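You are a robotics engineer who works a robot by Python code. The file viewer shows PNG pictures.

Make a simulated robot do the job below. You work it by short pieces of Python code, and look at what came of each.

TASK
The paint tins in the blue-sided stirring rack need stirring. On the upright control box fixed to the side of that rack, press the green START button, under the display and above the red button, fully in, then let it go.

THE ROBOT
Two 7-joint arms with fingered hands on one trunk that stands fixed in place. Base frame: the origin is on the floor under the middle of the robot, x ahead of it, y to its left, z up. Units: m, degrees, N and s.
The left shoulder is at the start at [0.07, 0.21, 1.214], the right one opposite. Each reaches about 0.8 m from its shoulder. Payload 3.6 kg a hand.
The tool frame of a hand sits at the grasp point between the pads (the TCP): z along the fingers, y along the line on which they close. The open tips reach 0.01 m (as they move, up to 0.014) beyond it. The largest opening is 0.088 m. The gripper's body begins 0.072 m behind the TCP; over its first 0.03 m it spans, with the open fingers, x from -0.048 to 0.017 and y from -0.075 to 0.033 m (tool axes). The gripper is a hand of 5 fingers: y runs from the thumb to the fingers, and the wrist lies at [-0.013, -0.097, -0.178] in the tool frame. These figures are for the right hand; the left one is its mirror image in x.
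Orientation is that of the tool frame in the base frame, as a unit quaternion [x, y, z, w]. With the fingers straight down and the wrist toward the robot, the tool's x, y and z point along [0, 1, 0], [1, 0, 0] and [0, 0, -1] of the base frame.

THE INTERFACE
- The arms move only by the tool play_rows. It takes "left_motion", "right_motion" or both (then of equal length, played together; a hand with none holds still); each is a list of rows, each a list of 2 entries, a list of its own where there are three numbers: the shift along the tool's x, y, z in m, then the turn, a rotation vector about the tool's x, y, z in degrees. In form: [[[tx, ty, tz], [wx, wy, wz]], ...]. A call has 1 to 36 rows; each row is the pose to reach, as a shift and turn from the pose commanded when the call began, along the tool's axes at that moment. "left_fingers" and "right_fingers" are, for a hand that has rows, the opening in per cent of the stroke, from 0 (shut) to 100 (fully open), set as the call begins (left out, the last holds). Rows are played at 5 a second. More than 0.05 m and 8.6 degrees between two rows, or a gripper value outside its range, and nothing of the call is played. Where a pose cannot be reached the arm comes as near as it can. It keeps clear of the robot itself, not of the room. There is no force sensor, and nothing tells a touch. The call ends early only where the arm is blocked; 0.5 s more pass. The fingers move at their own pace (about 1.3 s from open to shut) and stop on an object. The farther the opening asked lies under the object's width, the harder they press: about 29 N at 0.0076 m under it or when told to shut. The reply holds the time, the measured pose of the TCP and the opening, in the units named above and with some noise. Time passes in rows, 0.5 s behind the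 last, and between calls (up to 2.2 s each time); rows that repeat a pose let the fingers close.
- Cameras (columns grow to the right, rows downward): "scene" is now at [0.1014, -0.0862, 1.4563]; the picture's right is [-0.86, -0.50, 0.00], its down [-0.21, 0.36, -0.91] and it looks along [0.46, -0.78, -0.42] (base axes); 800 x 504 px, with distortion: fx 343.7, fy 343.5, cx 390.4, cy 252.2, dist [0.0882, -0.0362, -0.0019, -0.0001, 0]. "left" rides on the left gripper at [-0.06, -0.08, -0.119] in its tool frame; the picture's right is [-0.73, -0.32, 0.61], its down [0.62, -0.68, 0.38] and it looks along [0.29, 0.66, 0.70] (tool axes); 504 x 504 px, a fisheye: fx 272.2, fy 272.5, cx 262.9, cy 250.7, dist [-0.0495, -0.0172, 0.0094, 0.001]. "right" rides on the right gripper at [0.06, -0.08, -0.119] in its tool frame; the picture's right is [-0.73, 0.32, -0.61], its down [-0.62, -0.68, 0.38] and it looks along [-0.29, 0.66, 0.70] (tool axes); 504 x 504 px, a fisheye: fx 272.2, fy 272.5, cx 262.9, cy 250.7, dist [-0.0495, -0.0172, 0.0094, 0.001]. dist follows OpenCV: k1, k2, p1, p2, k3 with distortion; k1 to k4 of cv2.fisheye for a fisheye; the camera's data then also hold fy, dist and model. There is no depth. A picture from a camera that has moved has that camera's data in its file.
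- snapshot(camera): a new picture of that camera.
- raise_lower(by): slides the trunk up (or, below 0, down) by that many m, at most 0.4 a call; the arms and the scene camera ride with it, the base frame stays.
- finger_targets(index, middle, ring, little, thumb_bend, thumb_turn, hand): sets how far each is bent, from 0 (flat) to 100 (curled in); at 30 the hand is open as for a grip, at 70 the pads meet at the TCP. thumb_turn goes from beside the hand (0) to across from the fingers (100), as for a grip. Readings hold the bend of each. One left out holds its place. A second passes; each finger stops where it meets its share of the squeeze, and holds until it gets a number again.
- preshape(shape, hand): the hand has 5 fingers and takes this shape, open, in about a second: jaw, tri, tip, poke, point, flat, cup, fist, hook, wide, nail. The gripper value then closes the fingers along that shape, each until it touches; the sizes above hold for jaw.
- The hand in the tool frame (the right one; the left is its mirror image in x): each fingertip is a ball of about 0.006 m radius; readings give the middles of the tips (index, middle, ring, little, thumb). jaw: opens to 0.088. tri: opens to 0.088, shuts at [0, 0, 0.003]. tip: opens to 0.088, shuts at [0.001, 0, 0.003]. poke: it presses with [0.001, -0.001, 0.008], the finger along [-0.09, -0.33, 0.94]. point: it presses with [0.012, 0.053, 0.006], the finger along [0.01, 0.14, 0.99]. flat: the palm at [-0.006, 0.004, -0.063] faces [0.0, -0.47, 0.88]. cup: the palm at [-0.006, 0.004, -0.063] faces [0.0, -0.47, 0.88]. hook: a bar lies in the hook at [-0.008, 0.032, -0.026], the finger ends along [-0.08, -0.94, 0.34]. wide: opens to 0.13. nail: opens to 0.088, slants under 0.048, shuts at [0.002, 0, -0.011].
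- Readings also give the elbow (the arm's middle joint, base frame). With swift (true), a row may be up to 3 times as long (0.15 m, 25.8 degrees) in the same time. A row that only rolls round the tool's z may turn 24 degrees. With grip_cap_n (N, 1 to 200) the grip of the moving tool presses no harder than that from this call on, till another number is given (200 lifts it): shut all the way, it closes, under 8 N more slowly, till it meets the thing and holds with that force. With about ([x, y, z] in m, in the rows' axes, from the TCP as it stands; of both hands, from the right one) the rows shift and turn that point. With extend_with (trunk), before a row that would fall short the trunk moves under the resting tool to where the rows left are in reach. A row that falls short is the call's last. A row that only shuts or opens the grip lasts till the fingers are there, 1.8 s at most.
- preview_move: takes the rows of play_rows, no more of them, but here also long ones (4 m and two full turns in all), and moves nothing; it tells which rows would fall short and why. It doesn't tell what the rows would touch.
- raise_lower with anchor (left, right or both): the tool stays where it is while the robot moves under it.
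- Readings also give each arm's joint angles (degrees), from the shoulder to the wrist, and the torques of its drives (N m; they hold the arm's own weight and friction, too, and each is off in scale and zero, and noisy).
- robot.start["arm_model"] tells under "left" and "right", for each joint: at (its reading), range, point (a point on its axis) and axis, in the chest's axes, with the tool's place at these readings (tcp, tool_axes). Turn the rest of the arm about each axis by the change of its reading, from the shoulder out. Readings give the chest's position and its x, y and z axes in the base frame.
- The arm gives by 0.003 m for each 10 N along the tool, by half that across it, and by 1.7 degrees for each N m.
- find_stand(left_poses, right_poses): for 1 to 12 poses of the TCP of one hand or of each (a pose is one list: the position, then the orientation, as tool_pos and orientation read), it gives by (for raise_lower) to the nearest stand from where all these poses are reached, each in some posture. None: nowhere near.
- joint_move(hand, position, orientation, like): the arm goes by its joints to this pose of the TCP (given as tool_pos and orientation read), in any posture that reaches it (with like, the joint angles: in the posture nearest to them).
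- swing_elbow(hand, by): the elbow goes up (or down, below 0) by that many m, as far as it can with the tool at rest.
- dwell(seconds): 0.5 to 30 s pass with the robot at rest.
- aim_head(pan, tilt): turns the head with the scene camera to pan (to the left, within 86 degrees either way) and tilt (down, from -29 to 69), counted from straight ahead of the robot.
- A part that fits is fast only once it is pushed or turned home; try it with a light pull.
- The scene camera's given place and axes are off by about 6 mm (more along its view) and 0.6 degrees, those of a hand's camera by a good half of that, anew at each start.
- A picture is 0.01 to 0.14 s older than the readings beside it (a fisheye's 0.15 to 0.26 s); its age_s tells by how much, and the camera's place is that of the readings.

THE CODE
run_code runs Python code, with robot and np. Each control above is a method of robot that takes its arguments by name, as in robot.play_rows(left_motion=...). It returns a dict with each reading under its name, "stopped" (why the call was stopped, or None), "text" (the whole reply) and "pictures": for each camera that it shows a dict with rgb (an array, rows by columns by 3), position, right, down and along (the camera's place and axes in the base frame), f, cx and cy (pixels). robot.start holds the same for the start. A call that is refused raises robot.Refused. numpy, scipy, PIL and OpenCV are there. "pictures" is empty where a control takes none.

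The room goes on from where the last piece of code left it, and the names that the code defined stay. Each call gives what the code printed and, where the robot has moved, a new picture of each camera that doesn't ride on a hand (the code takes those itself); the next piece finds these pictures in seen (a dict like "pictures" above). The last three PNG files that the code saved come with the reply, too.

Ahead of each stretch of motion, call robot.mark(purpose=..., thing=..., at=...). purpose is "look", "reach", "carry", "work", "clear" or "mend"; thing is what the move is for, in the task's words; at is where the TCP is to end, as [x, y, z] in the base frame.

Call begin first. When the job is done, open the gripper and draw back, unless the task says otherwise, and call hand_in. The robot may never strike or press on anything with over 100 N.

Request:
begin()

```text
The code runs in /workdir/runs/start0.
clock: 0.0
left_tool_pos: [0.5197, -0.0329, 1.2661]
left_orientation: [0.707, 0.707, 0.0, -0.001]
left_gripper_width: 0.0876
left_shape: jaw
left_bend: [30.0, 30.0, 30.0, 30.0, 30.0, 97.0]
left_fingertips: [[-0.0046, 0.0487, 0.0012], [0.0085, 0.0499, 0.0033], [0.0227, 0.0501, -0.0005], [0.0357, 0.0482, -0.016], [-0.0001, -0.0495, 0.0012]]
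left_joint angles: [131.0, 12.3, -100.4, 85.7, 94.7, -80.8, 72.7]
left_joint torques: [10.94, 1.5, 4.59, -1.57, -0.42, 0.34, 0.1]
left_elbow: [0.3041, 0.2448, 1.4096]
right_tool_pos: [0.2855, -0.3792, 1.3556]
right_orientation: [0.707, 0.707, 0.001, -0.001]
right_gripper_width: 0.0875
right_shape: jaw
right_bend: [30.0, 30.0, 30.0, 30.0, 30.0, 97.0]
right_fingertips: [[0.0052, 0.0489, 0.002], [-0.0092, 0.0489, 0.0025], [-0.0232, 0.0502, 0.0001], [-0.0356, 0.0472, -0.0163], [0.0001, -0.0507, 0.0011]]
right_joint angles: [45.4, 133.2, -3.7, 111.8, 132.4, -80.8, 13.5]
right_joint torques: [-0.83, 5.33, 3.76, -3.58, -0.14, 0.63, -0.02]
right_elbow: [-0.0569, -0.4328, 1.3828]
trunk travel left (down, up): [-0.75, 0.19]
chest position: [0.0021, -0.0019, 1.2148]
chest axes: [[1.0, 0.0, -0.0015], [0.0, 1.0, 0.0013], [0.0015, -0.0013, 1.0]]
head pan, tilt: [-59.7, 24.7]
at 0 s; pictures: scene
```

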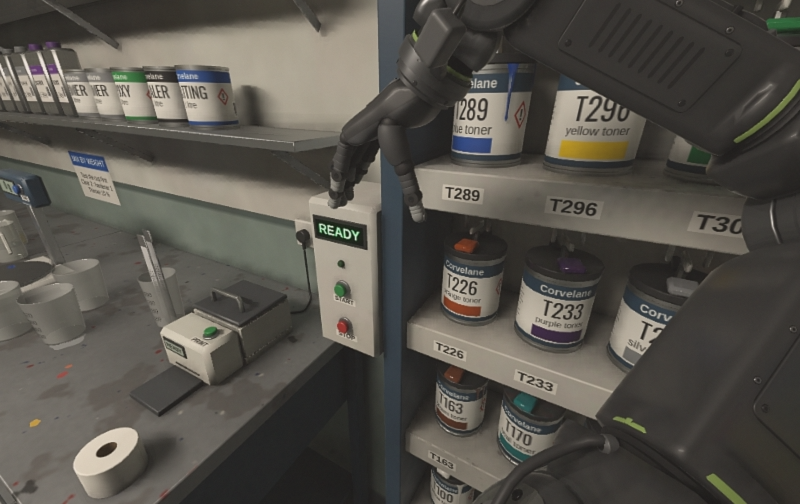

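```python
import numpy as np, cv2, json
from PIL import Image
print(robot.start.keys())
print(json.dumps(robot.start["arm_model"], default=lambda o: np.array(o).tolist()))
P={}
for c in ["scene","left","right"]:
    r=robot.snapshot(camera=c)
    p=r["pictures"][c]; P[c]=p
    print(c,{k:v for k,v in p.items() if k!="rgb"})
im=Image.fromarray(P["scene"]["rgb"])
im.crop((280,170,420,380)).resize((840,1260),Image.LANCZOS).save("s.png")
Image.fromarray(P["left"]["rgb"]).resize((1008,1008),Image.LANCZOS).save("l.png")
Image.fromarray(P["right"]["rgb"]).resize((1008,1008),Image.LANCZOS).save("r.png")
```

```text
dict_keys(['stopped', 'text', 'clock', 'left_tool_pos', 'left_orientation', 'left_gripper_width', 'left_shape', 'left_bend', 'left_fingertips', 'left_joint angles', 'left_joint torques', 'left_elbow', 'right_tool_pos', 'right_orientation', 'right_gripper_width', 'right_shape', 'right_bend', 'right_fingertips', 'right_joint angles', 'right_joint torques', 'right_elbow', 'trunk travel left (down, up)', 'chest position', 'chest axes', 'head pan, tilt', 'pictures', 'arm_model'])
{"left": {"at": [131.03, 12.27, -100.38, 85.66, 94.69, -80.81, 72.67], "range": [[-66.0, 170.0], [-23.0, 147.0], [-147.0, 147.0], [2.0, 144.0], [-164.0, 164.0], [-81.0, 81.0], [-172.0, 172.0]], "point": [[0.0681, 0.144, 0.0001], [0.0681, 0.2119, 0.0], [0.1359, 0.2316, 0.0591], [0.302, 0.2494, 0.1971], [0.3536, 0.1699, 0.2205], [0.4191, -0.0167, 0.2308], [0.4523, -0.0167, 0.1869]], "axis": [[0.0, -1.0, 0.0013], [-0.6576, 0.001, 0.7534], [-0.7361, -0.2134, -0.6423], [0.618, 0.175, -0.7664], [-0.3309, 0.9422, -0.0517], [-0.7613, -0.2989, -0.5754], [-0.6033, 0.0014, 0.7975]], "slides": [false, false, false, false, false, false, false], "tcp": [0.5163, -0.0296, 0.0532], "tool_axes": [[0.0, 1.0, -0.0018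], [1.0, 0.0, 0.0019], [0.0019, -0.0018, -1.0]]}, "right": {"at": [45.44, 133.22, -3.7, 111.8, 132.4, -80.84, 13.46], "range": [[-66.0, 170.0], [-23.0, 147.0], [-147.0, 147.0], [2.0, 144.0], [-164.0, 164.0], [-81.0, 81.0], [-172.0, 172.0]], "point": [[0.0681, -0.1407, 0.0004], [0.0681, -0.2087, 0.0005], [0.0231, -0.2757, 0.0448], [-0.0605, -0.4333, 0.1678], [0.0145, -0.432, 0.2302], [0.1852, -0.3864, 0.3198], [0.2184, -0.3865, 0.2759]], "axis": [[0.0, -1.0, 0.0013], [-0.7005, -0.001, -0.7136], [-0.4887, -0.7281, 0.4807], [-0.4738, 0.6841, 0.5545], [0.8617, 0.2302, 0.4522], [0.1853, -0.9724, 0.1419], [0.6036, -0.0013, -0.7973]], "slides": [false, false, false, false, false, false, false], "tcp": [0.2825, -0.3741, 0.1422], "tool_axes": [[0.0002, 1.0, -0.0015], [1.0, -0.0002, 0.0022], [0.0022, -0.0015, -1.0]]}}
scene {'position': array([ 0.1014, -0.0862,  1.4563]), 'right': array([-8.637e-01, -5.040e-01,  7.000e-04]), 'down': array([-0.2121,  0.3622, -0.9077]), 'along': array([ 0.4572, -0.7841, -0.4197]), 'f': 343.7, 'cx': 390.4, 'cy': 252.2, 'fy': 343.5, 'dist': array([ 0.0882, -0.0362, -0.0019, -0.0001,  0.    ]), 'model': 'radial', 'age_s': 0.034}
left {'position': array([ 0.4404, -0.0931,  1.3842]), 'right': array([-0.3247, -0.7244, -0.6081]), 'down': array([-0.6809,  0.6252, -0.3815]), 'along': array([ 0.6565,  0.2902, -0.6963]), 'f': 272.2, 'cx': 262.9, 'cy': 250.7, 'fy': 272.5, 'dist': array([-0.0495, -0.0172,  0.0094,  0.001 ]), 'model': 'fisheye', 'age_s': 0.195}
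right {'position': array([ 0.2083, -0.3173,  1.4732]), 'right': array([ 0.3231, -0.7266,  0.6062]), 'down': array([-0.6809, -0.6235, -0.3843]), 'along': array([ 0.6573, -0.2886, -0.6962]), 'f': 272.2, 'cx': 262.9, 'cy': 250.7, 'fy': 272.5, 'dist': array([-0.0495, -0.0172,  0.0094,  0.001 ]), 'model': 'fisheye', 'age_s': 0.21}
at 0 s; pictures: s.png, l.png, r.png
```

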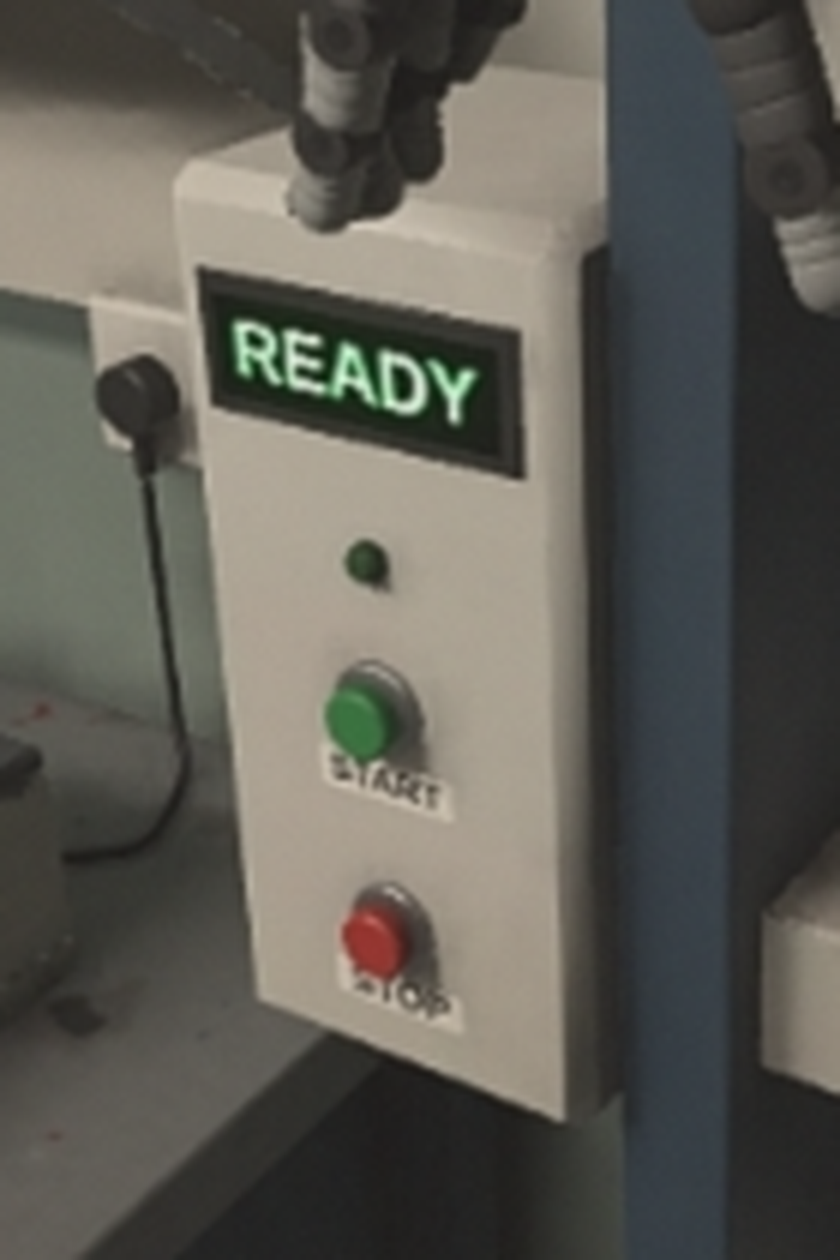

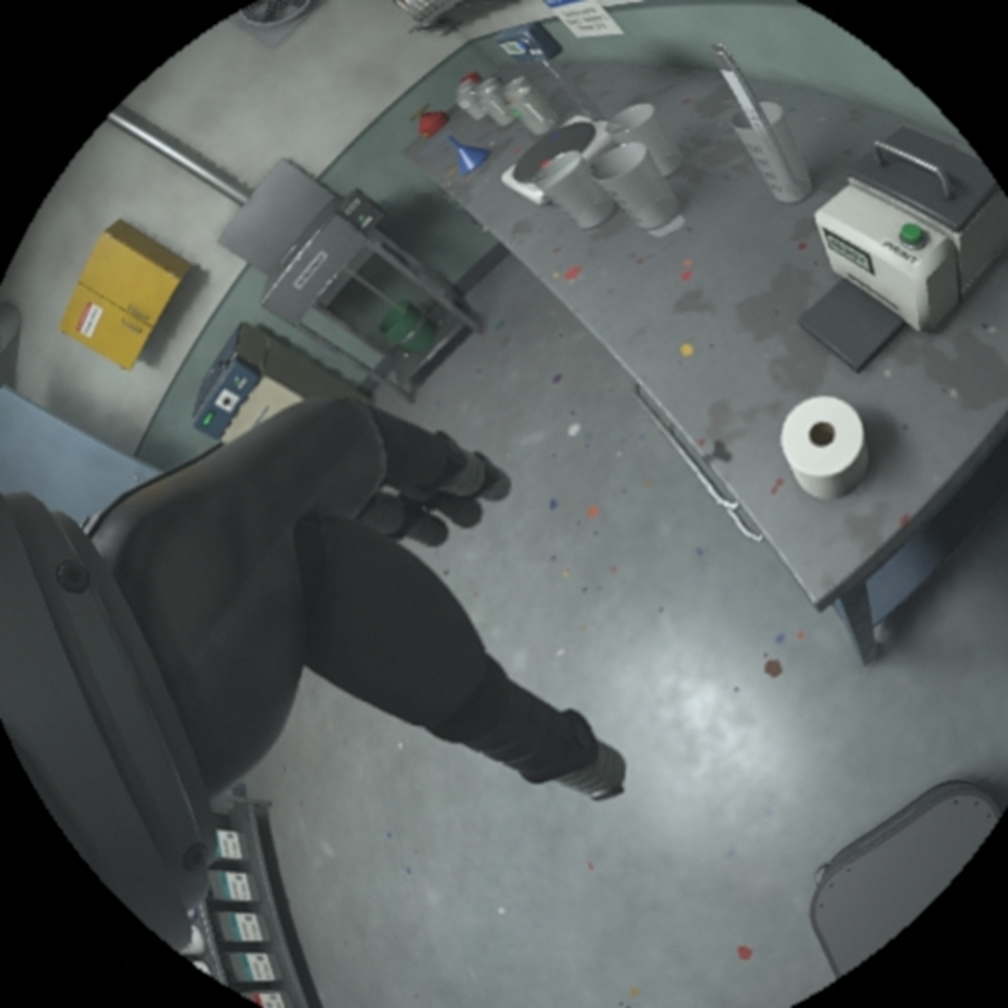

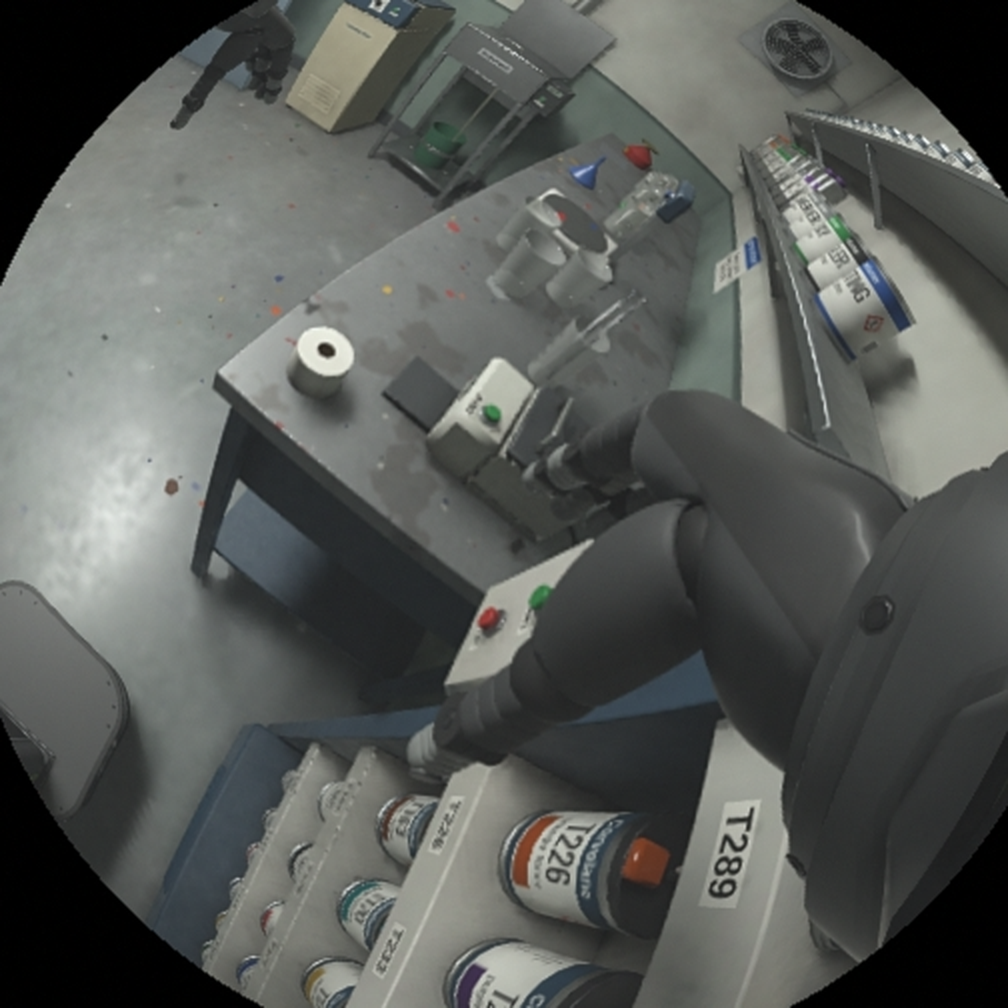

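```python
from scipy.spatial.transform import Rotation as Rot
def Kof(p): return np.array([[p['f'],0,p['cx']],[0,p.get('fy',p['f']),p['cy']],[0,0,1]])
def Rof(p):
    M=np.array([p['right'],p['down'],p['along']]).T
    u,s,vt=np.linalg.svd(M); return u@vt
def ray(p,uv):
    pt=np.array([[uv]],dtype=float)
    if p['model']=='fisheye': n=cv2.fisheye.undistortPoints(pt,Kof(p),np.array(p['dist'],float))[0,0]
    else: n=cv2.undistortPoints(pt,Kof(p),np.array(p['dist'],float))[0,0]
    d=Rof(p)@np.array([n[0],n[1],1]); return np.array(p['position']),d/np.linalg.norm(d)
def proj(p,X):
    X=np.atleast_2d(X); c=(X-p['position'])@Rof(p)
    if p['model']=='fisheye': return cv2.fisheye.projectPoints(c[None].astype(float),np.zeros(3),np.zeros(3),Kof(p),np.array(p['dist'],float))[0][0]
    return cv2.projectPoints(c.astype(float),np.zeros(3),np.zeros(3),Kof(p),np.array(p['dist'],float))[0][:,0]
def tri(rs):
    A=np.zeros((3,3));b=np.zeros(3)
    for o,d in rs:
        M=np.eye(3)-np.outer(d,d);A+=M;b+=M@o
    X=np.linalg.solve(A,b)
    return X,[np.linalg.norm(np.cross(X-o,d)) for o,d in rs]
def avg(c,n=8):
    ims=[]
    for i in range(n):
        p=robot.snapshot(camera=c)["pictures"][c]; ims.append(p['rgb'].astype(float))
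    p=dict(p); p['rgb']=np.mean(ims,0).round().astype(np.uint8); return p
def crop(p,box,s,name):
    Image.fromarray(p['rgb']).crop(box).resize(((box[2]-box[0])*s,(box[3]-box[1])*s),Image.BICUBIC).save(name)
P={c:avg(c) for c in ["scene","left","right"]}
crop(P['right'],(210,255,310,355),10,'r.png')
crop(P['scene'],(300,260,390,360),10,'s.png')
```

```text
at 0 s; pictures: r.png, s.png
```

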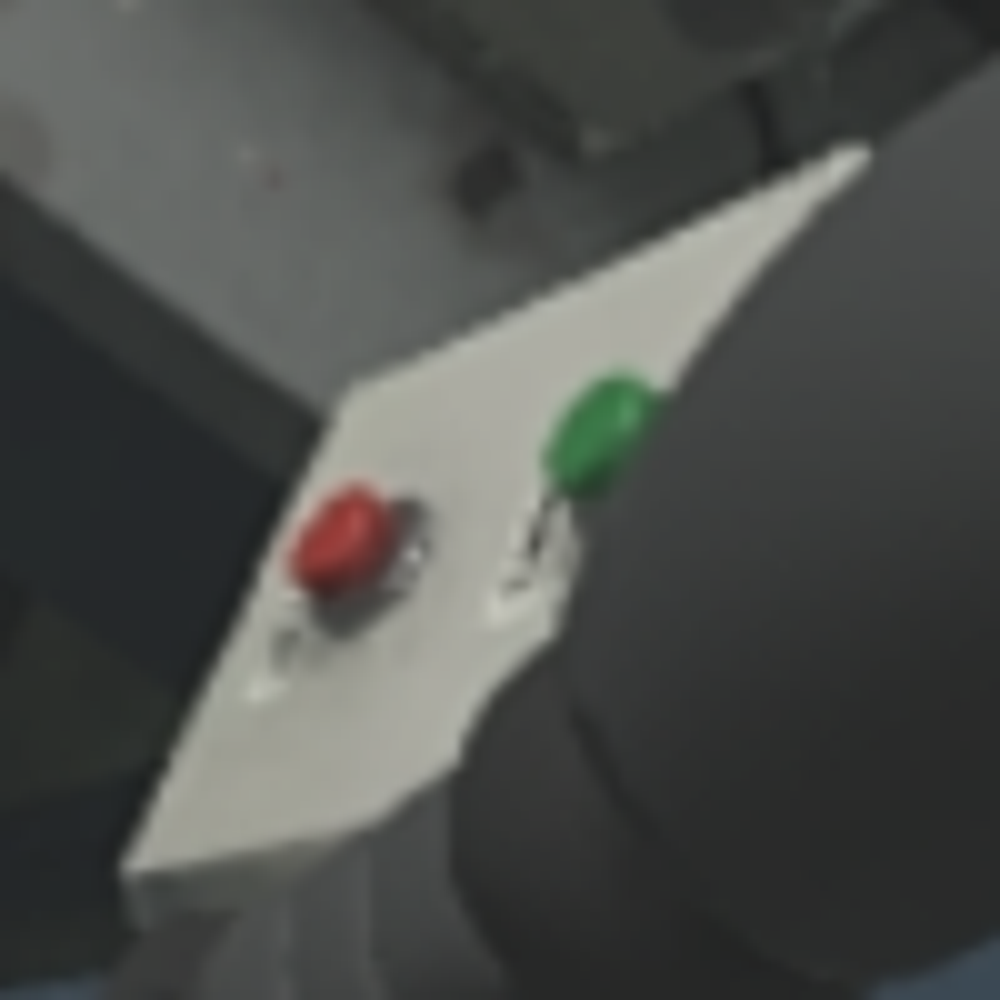

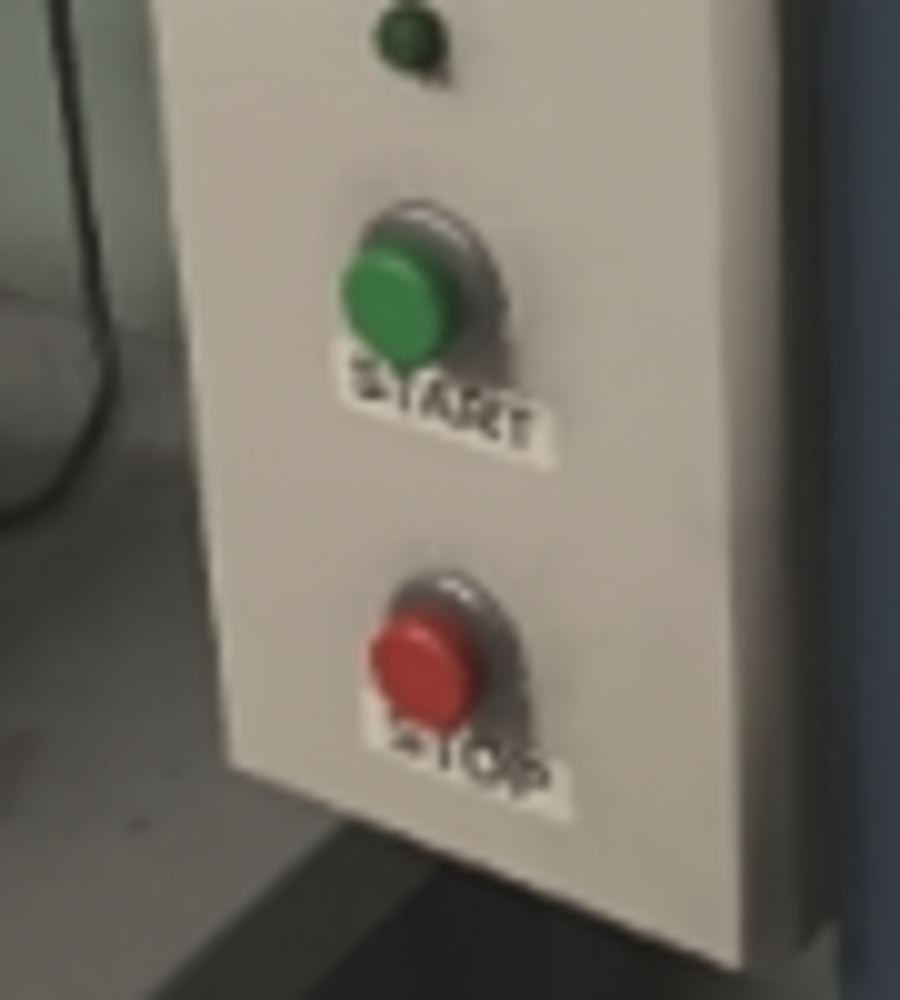

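```python
S=lambda u,v:(300+u/10-.5,260+v/10-.5)
Rr=lambda u,v:(210+u/10-.5,255+v/10-.5)
pts={'green':(S(392,311),Rr(594,428)),'red':(S(419,675),Rr(333,533)),'bl':(S(230,765),Rr(347,388)),'br':(S(740,970),Rr(124,868)),'stopBR':(S(573,822),Rr(248,702)),'startBR':(S(556,470),Rr(490,625))}
X={}
for k,(a,b) in pts.items():
    X[k],e=tri([ray(P['scene'],a),ray(P['right'],b)]); print(k,X[k].round(4),np.round(e,4))
# other points
for k,a,b,c in [('roll',(106,449),(326/2,350/2),(821/2,433/2)),('print',(210,331),(492/2,411/2),(912/2,233/2))]:
    print(k,tri([ray(P['scene'],a),ray(P['right'],b),ray(P['left'],c)]),tri([ray(P['scene'],a),ray(P['right'],b)]))
for k,a,b in [('T226',(450,351),(448/2,824/2)),('T233',(535,382),(390/2,951/2)),('T289',(463,194),(731/2,853/2))]:
    print(k,tri([ray(P['scene'],a),ray(P['right'],b)]))
def onz(p,uv,z):
    o,d=ray(p,uv); return o+d*(z-o[2])/d[2]
for nm,p,a,b in [('box bottom s',P['scene'],S(230,765),S(740,970)),('box bottom r',P['right'],Rr(347,388),Rr(124,868))]:
    A=onz(p,a,X['bl'][2]);B=onz(p,b,X['bl'][2]);print(nm,A,B,np.degrees(np.arctan2(*(A-B)[1::-1])))
Image.fromarray(P['scene']['rgb']).resize((1600,1008),Image.BICUBIC).save('s.png')
```

```text
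green [ 0.4589 -0.5081  1.1274] [0.0016 0.0016]
red [ 0.4591 -0.5083  1.0458] [0.002 0.002]
bl [ 0.5239 -0.5215  0.99  ] [0.0029 0.0029]
br [ 0.3966 -0.5222  0.9905] [0.0028 0.0028]
stopBR [ 0.4355 -0.523   1.0097] [0.0024 0.0024]
startBR [ 0.4353 -0.5231  1.0921] [0.0022 0.0022]
roll (array([ 0.67828038, -0.19545071,  0.94349562]), [np.float64(0.005175177081908432), np.float64(0.002441528917288189), np.float64(0.005016063301643613)]) (array([ 0.6869831 , -0.19278501,  0.93366539]), [np.float64(0.0023344686011971655), np.float64(0.0023344686011971334)])
print (array([ 0.72483886, -0.4133129 ,  1.00865158]), [np.float64(0.008143575061528387), np.float64(0.0030671145042571544), np.float64(0.0062494277823331055)]) (array([ 0.74224251, -0.4173826 ,  0.9919582 ]), [np.float64(0.004112045491467076), np.float64(0.0041120454914670024)])
T226 (array([ 0.25985756, -0.56918357,  1.02810418]), [np.float64(0.0022207460257282954), np.float64(0.0022207460257282026)])
T233 (array([ 0.11540604, -0.56532849,  1.03329496]), [np.float64(0.0012384108768197413), np.float64(0.0012384108768199507)])
T289 (array([ 0.25858385, -0.56346812,  1.3219911 ]), [np.float64(0.0007415452275823049), np.float64(0.0007415452275824157)])
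box bottom s [ 0.52055047 -0.52160339  0.99003849] [ 0.39405794 -0.52325504  0.99003849] 0.7480875856415613
box bottom r [ 0.52704022 -0.52087296  0.99003849] [ 0.39956029 -0.52144091  0.99003849] 0.2552595406438513
at 0 s; pictures: s.png
```

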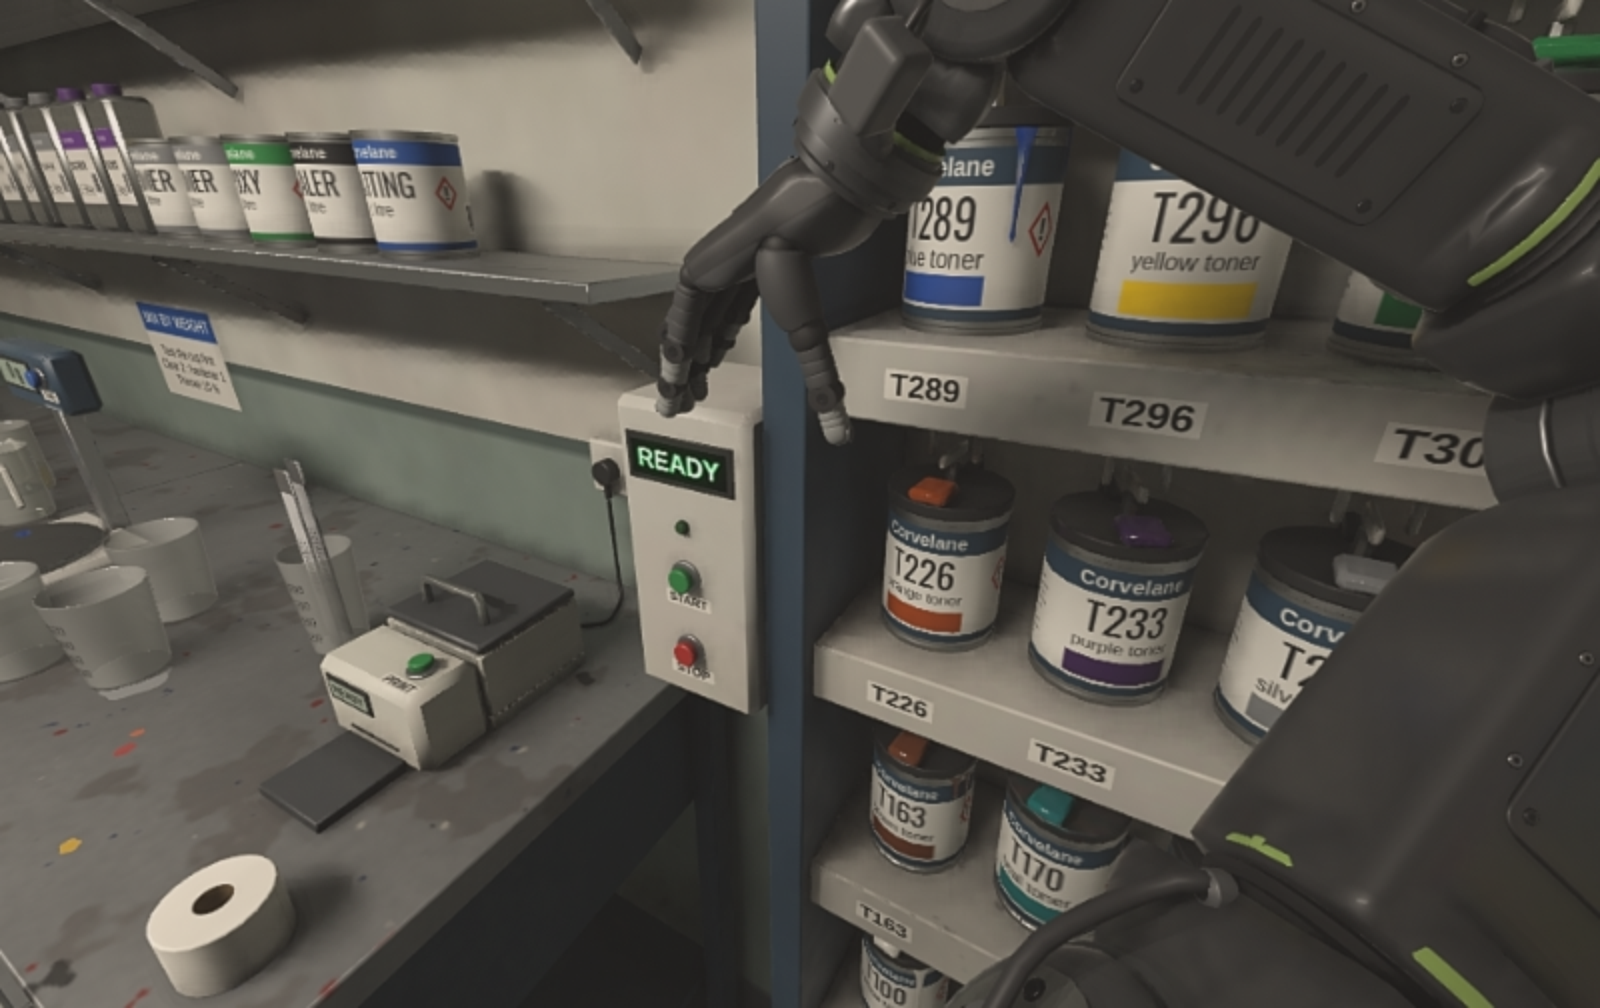

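```python
from scipy.optimize import least_squares
from scipy.spatial.transform import Slerp
M=robot.start['arm_model']['right']
chest=np.array(robot.start['chest position']); CA=np.array(robot.start['chest axes']).T
def fk(q):
    R=np.eye(3);t=np.zeros(3);pts=[]
    for i in range(7):
        a=np.array(M['axis'][i]);a/=np.linalg.norm(a);p=np.array(M['point'][i])
        pts.append(R@p+t)
        Ri=Rot.from_rotvec(a*np.radians(q[i]-M['at'][i])).as_matrix()
        t=R@(p-Ri@p)+t;R=R@Ri
    tcp=R@np.array(M['tcp'])+t; Rt=R@np.array(M['tool_axes']).T
    return chest+CA@tcp,CA@Rt,np.array([chest+CA@p for p in pts])
q0=np.array(M['at']); print(fk(q0))
lo,hi=np.array(M['range']).T
def ik(p,R,qs,w=2e-4):
    def f(q):
        a,b,_=fk(q); return np.r_[a-p,0.3*Rot.from_matrix(b@R.T).as_rotvec(),w*0.1*(q-qs)]
    s=least_squares(f,np.clip(qs,lo+1e-3,hi-1e-3),bounds=(lo,hi)); return s.x,np.linalg.norm(s.fun[:6])
G=X['green']
p0=np.array(robot.start['right_tool_pos']);R0=Rot.from_quat(robot.start['right_orientation'])
def Rtool(roll,tilt):
    # z=-y base, y=+x base rolled toward up by roll; z tilted toward tool y by tilt
    z=np.array([0,-1.,0]);y=np.array([np.cos(np.radians(roll)),0,np.sin(np.radians(roll))]);x=np.cross(y,z)
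    return Rot.from_matrix(np.array([x,y,z]).T)*Rot.from_euler('x',-tilt,degrees=True)
def rows_from(pc,Rc,poses):
    return [[Rc.inv().apply(p-pc).tolist(),np.degrees((Rc.inv()*R).as_rotvec()).tolist()] for p,R in poses]
for roll in [-30,0,30,60]:
  for tilt in [0,15]:
    R1=Rtool(roll,tilt);p1=G+[0,0.06,0]
    sl=Slerp([0,1],Rot.concatenate([R0,R1]));q=q0.copy();E=[];err=0
    poses=[(p0+(p1-p0)*s,sl(s)) for s in np.linspace(0,1,16)[1:]]
    for p,R in poses:
        q,e=ik(p,R.as_matrix(),q);E.append(fk(q)[2][3]);err=max(err,e)
    E=np.array(E)
    print(roll,tilt,'ang',np.degrees((R0.inv()*R1).magnitude()).round(),q.round(),'elbow end',E[-1].round(3),'miny',E[:,1].min().round(3),round(err,4))
    r=robot.preview_move(right_motion=rows_from(p0,R0,poses));print('   ',r['text'])
```

```text
(array([ 0.2848133 , -0.37618486,  1.35608992]), array([[ 1.97750000e-04,  1.00000330e+00,  7.00000000e-04],
       [ 1.00000195e+00, -2.02860000e-04, -2.00000000e-04],
       [-2.00300000e-04,  6.99740000e-04, -1.00000525e+00]]), array([[ 0.0702006 , -0.14260052,  1.21491494],
       [ 0.07020075, -0.21060065,  1.21492654],
       [ 0.0252672 , -0.27765824,  1.25920694],
       [-0.0581483 , -0.43541814,  1.38212746],
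       [ 0.0169453 , -0.43419926,  1.44441665],
       [ 0.1877797 , -0.38871574,  1.53381988],
       [ 0.22091385, -0.38875867,  1.48986995]]))
-30 0 ang 94.0 [-32. 147.   5. 127.  46. -81.  30.] elbow end [ 0.233 -0.375  1.418] miny -0.435 0.0021
    right hand would fall short: row 15 (row 15: joint 2, 6 at its end (1 is at the shoulder); short by 0.004 m and 1.0 degrees; another posture of the arm reaches the last pose; with extend_with the robot looks for a place from which the rows are in reach)
right fingertips at the last pose, as now bent (base frame): [[0.499, -0.448, 1.098], [0.506, -0.449, 1.11], [0.513, -0.446, 1.122], [0.518, -0.43, 1.134], [0.415, -0.447, 1.152]]
-30 15 ang 91.0 [-20. 136.  -1. 134.  34. -70.  24.] elbow end [ 0.174 -0.424  1.412] miny -0.439 0.0
    every row is in reach
right fingertips at the last pose, as now bent (base frame): [[0.498, -0.435, 1.099], [0.506, -0.436, 1.11], [0.512, -0.433, 1.123], [0.513, -0.418, 1.137], [0.417, -0.46, 1.151]]
0 0 ang 90.0 [-29. 147.  -4. 129.  29. -81.  60.] elbow end [ 0.22  -0.379  1.425] miny -0.434 0.0548
    right hand would fall short: row 13, 14, 15 (row 13: joint 2, 6 at its end (1 is at the shoulder); short by 0.018 m and 6.0 degrees; another posture of the arm reaches the last pose; with extend_with the robot looks for a place from which the rows are in reach)
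right fingertips at the last pose, as now bent (base frame): [[0.508, -0.448, 1.122], [0.509, -0.449, 1.136], [0.509, -0.446, 1.15], [0.507, -0.43, 1.163], [0.409, -0.447, 1.127]]
0 15 ang 91.0 [-27. 147. -12. 136.  10. -81.  67.] elbow end [ 0.21  -0.383  1.429] miny -0.454 0.0308
    right hand would fall short: row 10, 11, 12, 13, 14, 15 (row 10: joint 4 at its end (1 is at the shoulder); short by 0.009 m and 3.0 degrees; another posture of the arm reaches the last pose; with extend_with the robot looks for a place from which the rows are in reach)
right fingertips at the last pose, as now bent (base frame): [[0.506, -0.435, 1.122], [0.508, -0.436, 1.136], [0.507, -0.433, 1.15], [0.501, -0.418, 1.163], [0.411, -0.46, 1.127]]
30 0 ang 94.0 [-27. 147. -10. 125.  21. -81.  85.] elbow end [ 0.211 -0.382  1.429] miny -0.433 0.1235
    right hand would fall short: row 8, 9, 10, 11, 12, 13, 14, 15 (row 8: joint 4 at its end (1 is at the shoulder); short by 0.006 m and 2.0 degrees; another posture of the arm reaches the last pose; with extend_with the robot looks for a place from which the rows are in reach)
right fingertips at the last pose, as now bent (base frame): [[0.504, -0.448, 1.147], [0.497, -0.449, 1.16], [0.49, -0.446, 1.172], [0.482, -0.43, 1.182], [0.415, -0.447, 1.102]]
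30 15 ang 99.0 [-24. 147. -17. 130.   3. -81.  87.] elbow end [ 0.197 -0.385  1.435] miny -0.473 0.1235
    right hand would fall short: row 7, 8, 9, 10, 11, 12, 13, 14, 15 (row 7: joint 4 at its end (1 is at the shoulder); short by 0.01 m and 3.0 degrees; another posture of the arm reaches the last pose; with extend_with the robot looks for a place from which the rows are in reach)
right fingertips at the last pose, as now bent (base frame): [[0.503, -0.435, 1.147], [0.497, -0.436, 1.159], [0.489, -0.433, 1.171], [0.477, -0.418, 1.179], [0.417, -0.46, 1.103]]
60 0 ang 105.0 [-28. 147. -12. 118.  23. -81. 110.] elbow end [ 0.214 -0.383  1.426] miny -0.432 0.1938
    right hand would fall short: row 6, 7, 8, 9, 10, 11, 12, 13, 14, 15 (row 6: joint 4 at its end (1 is at the shoulder); short by 0.004 m and 1.0 degrees; another posture of the arm reaches the last pose; with extend_with the robot looks for a place from which the rows are in reach)
right fingertips at the last pose, as now bent (base frame): [[0.487, -0.448, 1.167], [0.476, -0.449, 1.175], [0.464, -0.446, 1.182], [0.451, -0.43, 1.187], [0.434, -0.447, 1.084]]
60 15 ang 112.0 [-24. 147. -17. 121.   6. -81. 107.] elbow end [ 0.198 -0.385  1.435] miny -0.463 0.2177
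    right hand would fall short: row 6, 7, 8, 9, 10, 11, 12, 13, 14, 15 (row 6: joint 4 at its end (1 is at the shoulder); short by 0.017 m and 7.0 degrees; another posture of the arm reaches the last pose; with extend_with the robot looks for a place from which the rows are in reach)
right fingertips at the last pose, as now bent (base frame): [[0.487, -0.435, 1.166], [0.475, -0.436, 1.174], [0.463, -0.433, 1.18], [0.449, -0.418, 1.182], [0.435, -0.46, 1.085]]
at 0 s; pictures: scene
```

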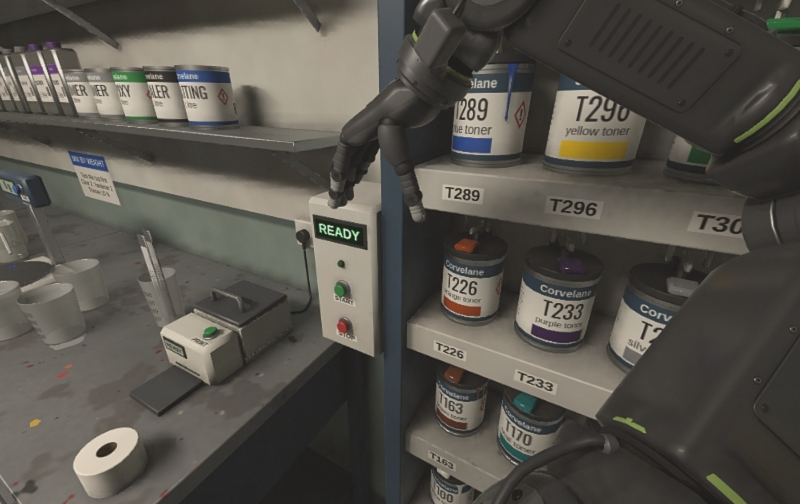

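```python
TIP=np.array([0.001,-0.001,0.008])
def smooth(n):
    s=np.linspace(0,1,n+1)[1:]; return s*s*(3-2*s)
for roll in [-30,-40,-50,-60]:
  for tilt in [8,15]:
    R1=Rtool(roll,tilt);p1=G+[0,0.045,0]-R1.apply(TIP)
    sl=Slerp([0,1],Rot.concatenate([R0,R1]));q=q0.copy();E=[];err=0;Q=[]
    poses=[(p0+(p1-p0)*s,sl(s)) for s in np.linspace(0,1,16)[1:]]+[(p1+[0,-d,0],R1) for d in (0.02,0.04,0.06)]
    for p,R in poses:
        q,e=ik(p,R.as_matrix(),q);E.append(fk(q)[2][3]);err=max(err,e);Q.append(q)
    E=np.array(E);Q=np.array(Q)
    print(roll,tilt,'ang',np.degrees((R0.inv()*R1).magnitude()).round(),q.round(),'elbow end',E[-1].round(3),'miny',E[:,1].min().round(3),round(err,4),'max j2,j4',Q[:,1].max().round(),Q[:,3].max().round(),'wrist',fk(q)[2][5].round(3))
    r=robot.preview_move(right_motion=rows_from(p0,R0,poses));print('   ',r['text'].split('\n')[0])
```

```text
-30 8 ang 92.0 [-21. 139. -10. 126.  32. -65.  26.] elbow end [ 0.178 -0.415  1.419] miny -0.437 0.0 max j2,j4 144.0 134.0 wrist [ 0.361 -0.352  1.2  ]
    every row is in reach
-30 15 ang 91.0 [-11. 131. -14. 128.  27. -60.  18.] elbow end [ 0.137 -0.447  1.401] miny -0.447 0.0 max j2,j4 134.0 135.0 wrist [ 0.344 -0.368  1.209]
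    every row is in reach
-40 8 ang 95.0 [-20. 141.  -8. 123.  43. -61.  13.] elbow end [ 0.178 -0.409  1.425] miny -0.437 0.0 max j2,j4 146.0 130.0 wrist [ 0.375 -0.352  1.215]
    every row is in reach
-40 15 ang 93.0 [-12. 133. -11. 125.  41. -56.   4.] elbow end [ 0.141 -0.438  1.41 ] miny -0.441 0.0 max j2,j4 137.0 131.0 wrist [ 0.36  -0.368  1.228]
    every row is in reach
-50 8 ang 98.0 [-21. 142.  -6. 120.  55. -58.  -2.] elbow end [ 0.183 -0.403  1.428] miny -0.438 0.0 max j2,j4 147.0 126.0 wrist [ 0.392 -0.352  1.229]
    every row is in reach
-50 15 ang 95.0 [-14. 135.  -8. 120.  55. -55. -10.] elbow end [ 0.151 -0.429  1.417] miny -0.442 0.0 max j2,j4 140.0 127.0 wrist [ 0.379 -0.368  1.244]
    every row is in reach
-60 8 ang 101.0 [-23. 142.  -3. 115.  66. -60. -17.] elbow end [ 0.19  -0.402  1.425] miny -0.439 0.0 max j2,j4 147.0 121.0 wrist [ 0.41  -0.352  1.239]
    every row is in reach
-60 15 ang 99.0 [-17. 137.  -4. 116.  69. -56. -25.] elbow end [ 0.163 -0.422  1.419] miny -0.443 0.0 max j2,j4 142.0 122.0 wrist [ 0.4   -0.368  1.256]
    every row is in reach
at 0 s; pictures: scene
```

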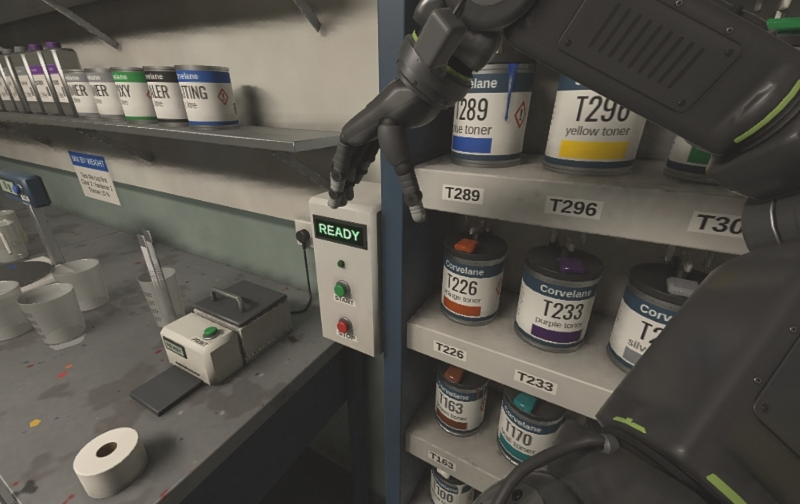

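```python
R1=Rtool(-40,12);p1=G+[0,0.045,0]-R1.apply(TIP)
sl=Slerp([0,1],Rot.concatenate([R0,R1]))
n=16
u=np.linspace(0,1,n+1)[1:]; ss=0.5*u+0.5*(u*u*(3-2*u))
poses=[(p0+(p1-p0)*s,sl(s)) for s in ss]
rows=rows_from(p0,R0,poses)
pv=robot.preview_move(right_motion=rows);print(pv['text'])
assert 'every row is in reach' in pv['text']
robot.mark(purpose="reach",thing="green START button",at=p1.round(4).tolist())
r=robot.preshape(shape="poke",hand="right");print(r['right_fingertips'],r['right_bend'],r['right_tool_pos'])
r=robot.play_rows(right_motion=rows);print(r['text'])
pc,Rc=p1.copy(),R1
P2=avg('right'); r2=robot.snapshot(camera='right')
print({k:v for k,v in P2.items() if k!='rgb'})
Image.fromarray(P2['rgb']).resize((1008,1008),Image.BICUBIC).save('r.png')
print(proj(P2,G),proj(P2,X['red']))
```

```text
every row is in reach
right fingertips at the last pose, as now bent (base frame): [[0.493, -0.445, 1.093], [0.502, -0.445, 1.103], [0.511, -0.442, 1.114], [0.515, -0.427, 1.128], [0.421, -0.464, 1.16]]
[[0.0024, 0.003, 0.003], [-0.0072, -0.0022, -0.0382], [-0.0213, -0.0057, -0.0424], [-0.0323, -0.0072, -0.0462], [0.0107, 0.0013, -0.031]] [68.0, 91.0, 92.0, 91.0, 100.0, 90.0] [0.2857, -0.3776, 1.3552]
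clock: 6.2
left_tool_pos: [0.521, -0.0329, 1.2649]
left_orientation: [0.707, 0.707, 0.0, -0.001]
left_gripper_width: 0.0876
left_shape: jaw
left_bend: [30.0, 30.0, 30.0, 30.0, 30.0, 97.0]
left_fingertips: [[-0.0046, 0.0487, 0.0012], [0.0085, 0.0499, 0.0033], [0.0227, 0.0501, -0.0005], [0.0357, 0.0482, -0.016], [-0.0001, -0.0495, 0.0012]]
left_joint angles: [131.1, 12.2, -100.3, 85.9, 94.7, -80.9, 72.8]
left_joint torques: [10.97, 1.22, 4.36, -1.82, -0.43, 0.34, 0.07]
left_elbow: [0.3027, 0.2459, 1.4118]
right_tool_pos: [0.4599, -0.4522, 1.1284]
right_orientation: [0.266, 0.705, -0.57, 0.329]
right_gripper_width: 0.0
right_shape: poke
right_bend: [71.0, 92.0, 95.0, 96.0, 100.0, 100.0]
right_fingertips: [[0.0009, 0.0006, 0.003], [-0.0063, -0.003, -0.0392], [-0.0209, -0.0056, -0.047], [-0.0311, -0.007, -0.0524], [0.0052, -0.0025, -0.0356]]
right_joint angles: [-20.8, 136.9, 2.8, 130.0, 46.4, -69.6, 10.5]
right_joint torques: [8.08, 5.58, 3.43, -2.32, -0.53, -0.35, -0.05]
right_elbow: [0.1764, -0.421, 1.4164]
right joints allow a turn about the tool's z of: [30.0, -60.0]
trunk travel left (down, up): [-0.75, 0.19]
chest position: [0.0025, -0.0013, 1.2143]
chest axes: [[1.0, 0.0, -0.0025], [0.0, 1.0, 0.0011], [0.0025, -0.0011, 1.0]]
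head pan, tilt: [-59.7, 24.7]
{'position': array([ 0.3431, -0.3539,  1.1483]), 'right': array([0.6091, 0.6633, 0.4348]), 'down': array([-0.048 , -0.5164,  0.8551]), 'along': array([ 0.7917, -0.5417, -0.2827]), 'f': 272.2, 'cx': 262.9, 'cy': 250.7, 'fy': 272.5, 'dist': array([-0.0495, -0.0172,  0.0094,  0.001 ]), 'model': 'fisheye', 'age_s': 0.219}
[[204.66550515 330.84635825]] [[166.41437037 233.5604026 ]]
at 6 s; pictures: scene, r.png
```

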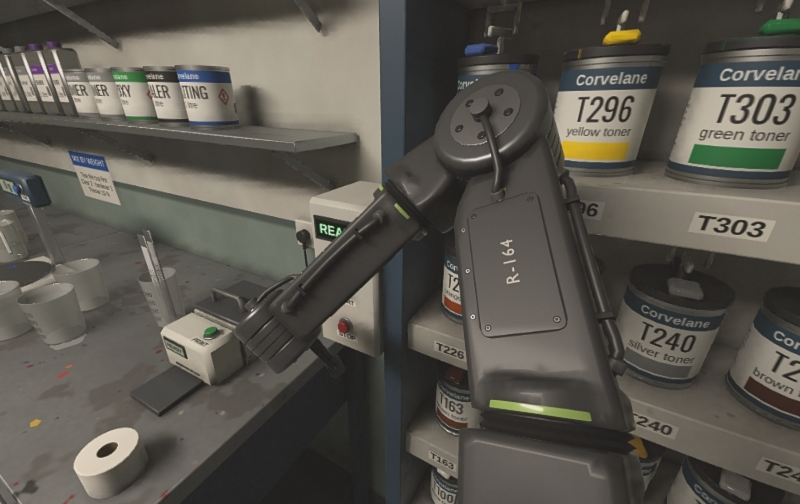

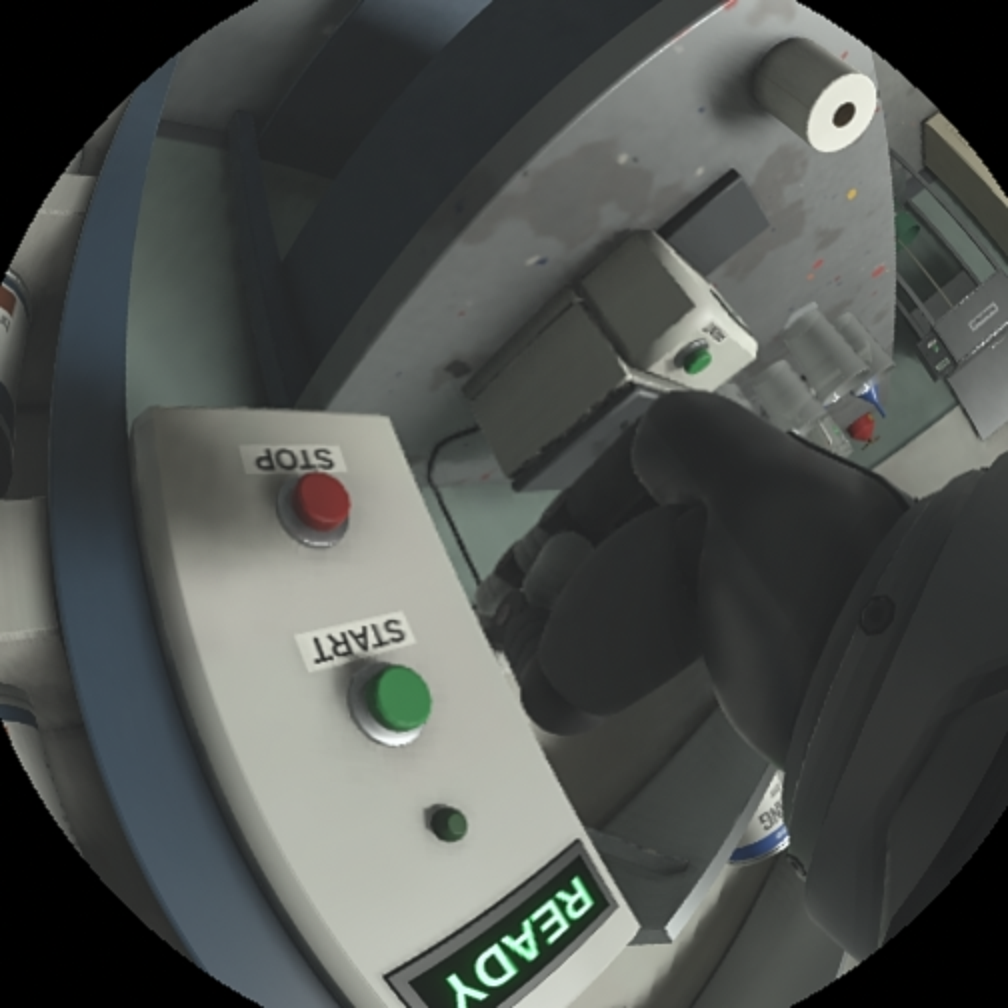

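```python
crop(P2,(130,290,270,400),8,'a.png')
crop(P2,(110,200,210,290),10,'b.png')
print(r2['right_tool_pos'],r2['right_orientation'],r2['right_fingertips'], p1)
Rm=Rot.from_quat(r2['right_orientation']);pm=np.array(r2['right_tool_pos'])
print([proj(P2,pm+Rm.apply(t))[0].round(1) for t in r2['right_fingertips']])
```

```text
Traceback (most recent call last):
  File "code7", line 4, in <module>
    print(r2['right_tool_pos'],r2['right_orientation'],r2['right_fingertips'], p1)
          ~~^^^^^^^^^^^^^^^^^^
KeyError: 'right_tool_pos'
at 6 s; pictures: a.png, b.png
```

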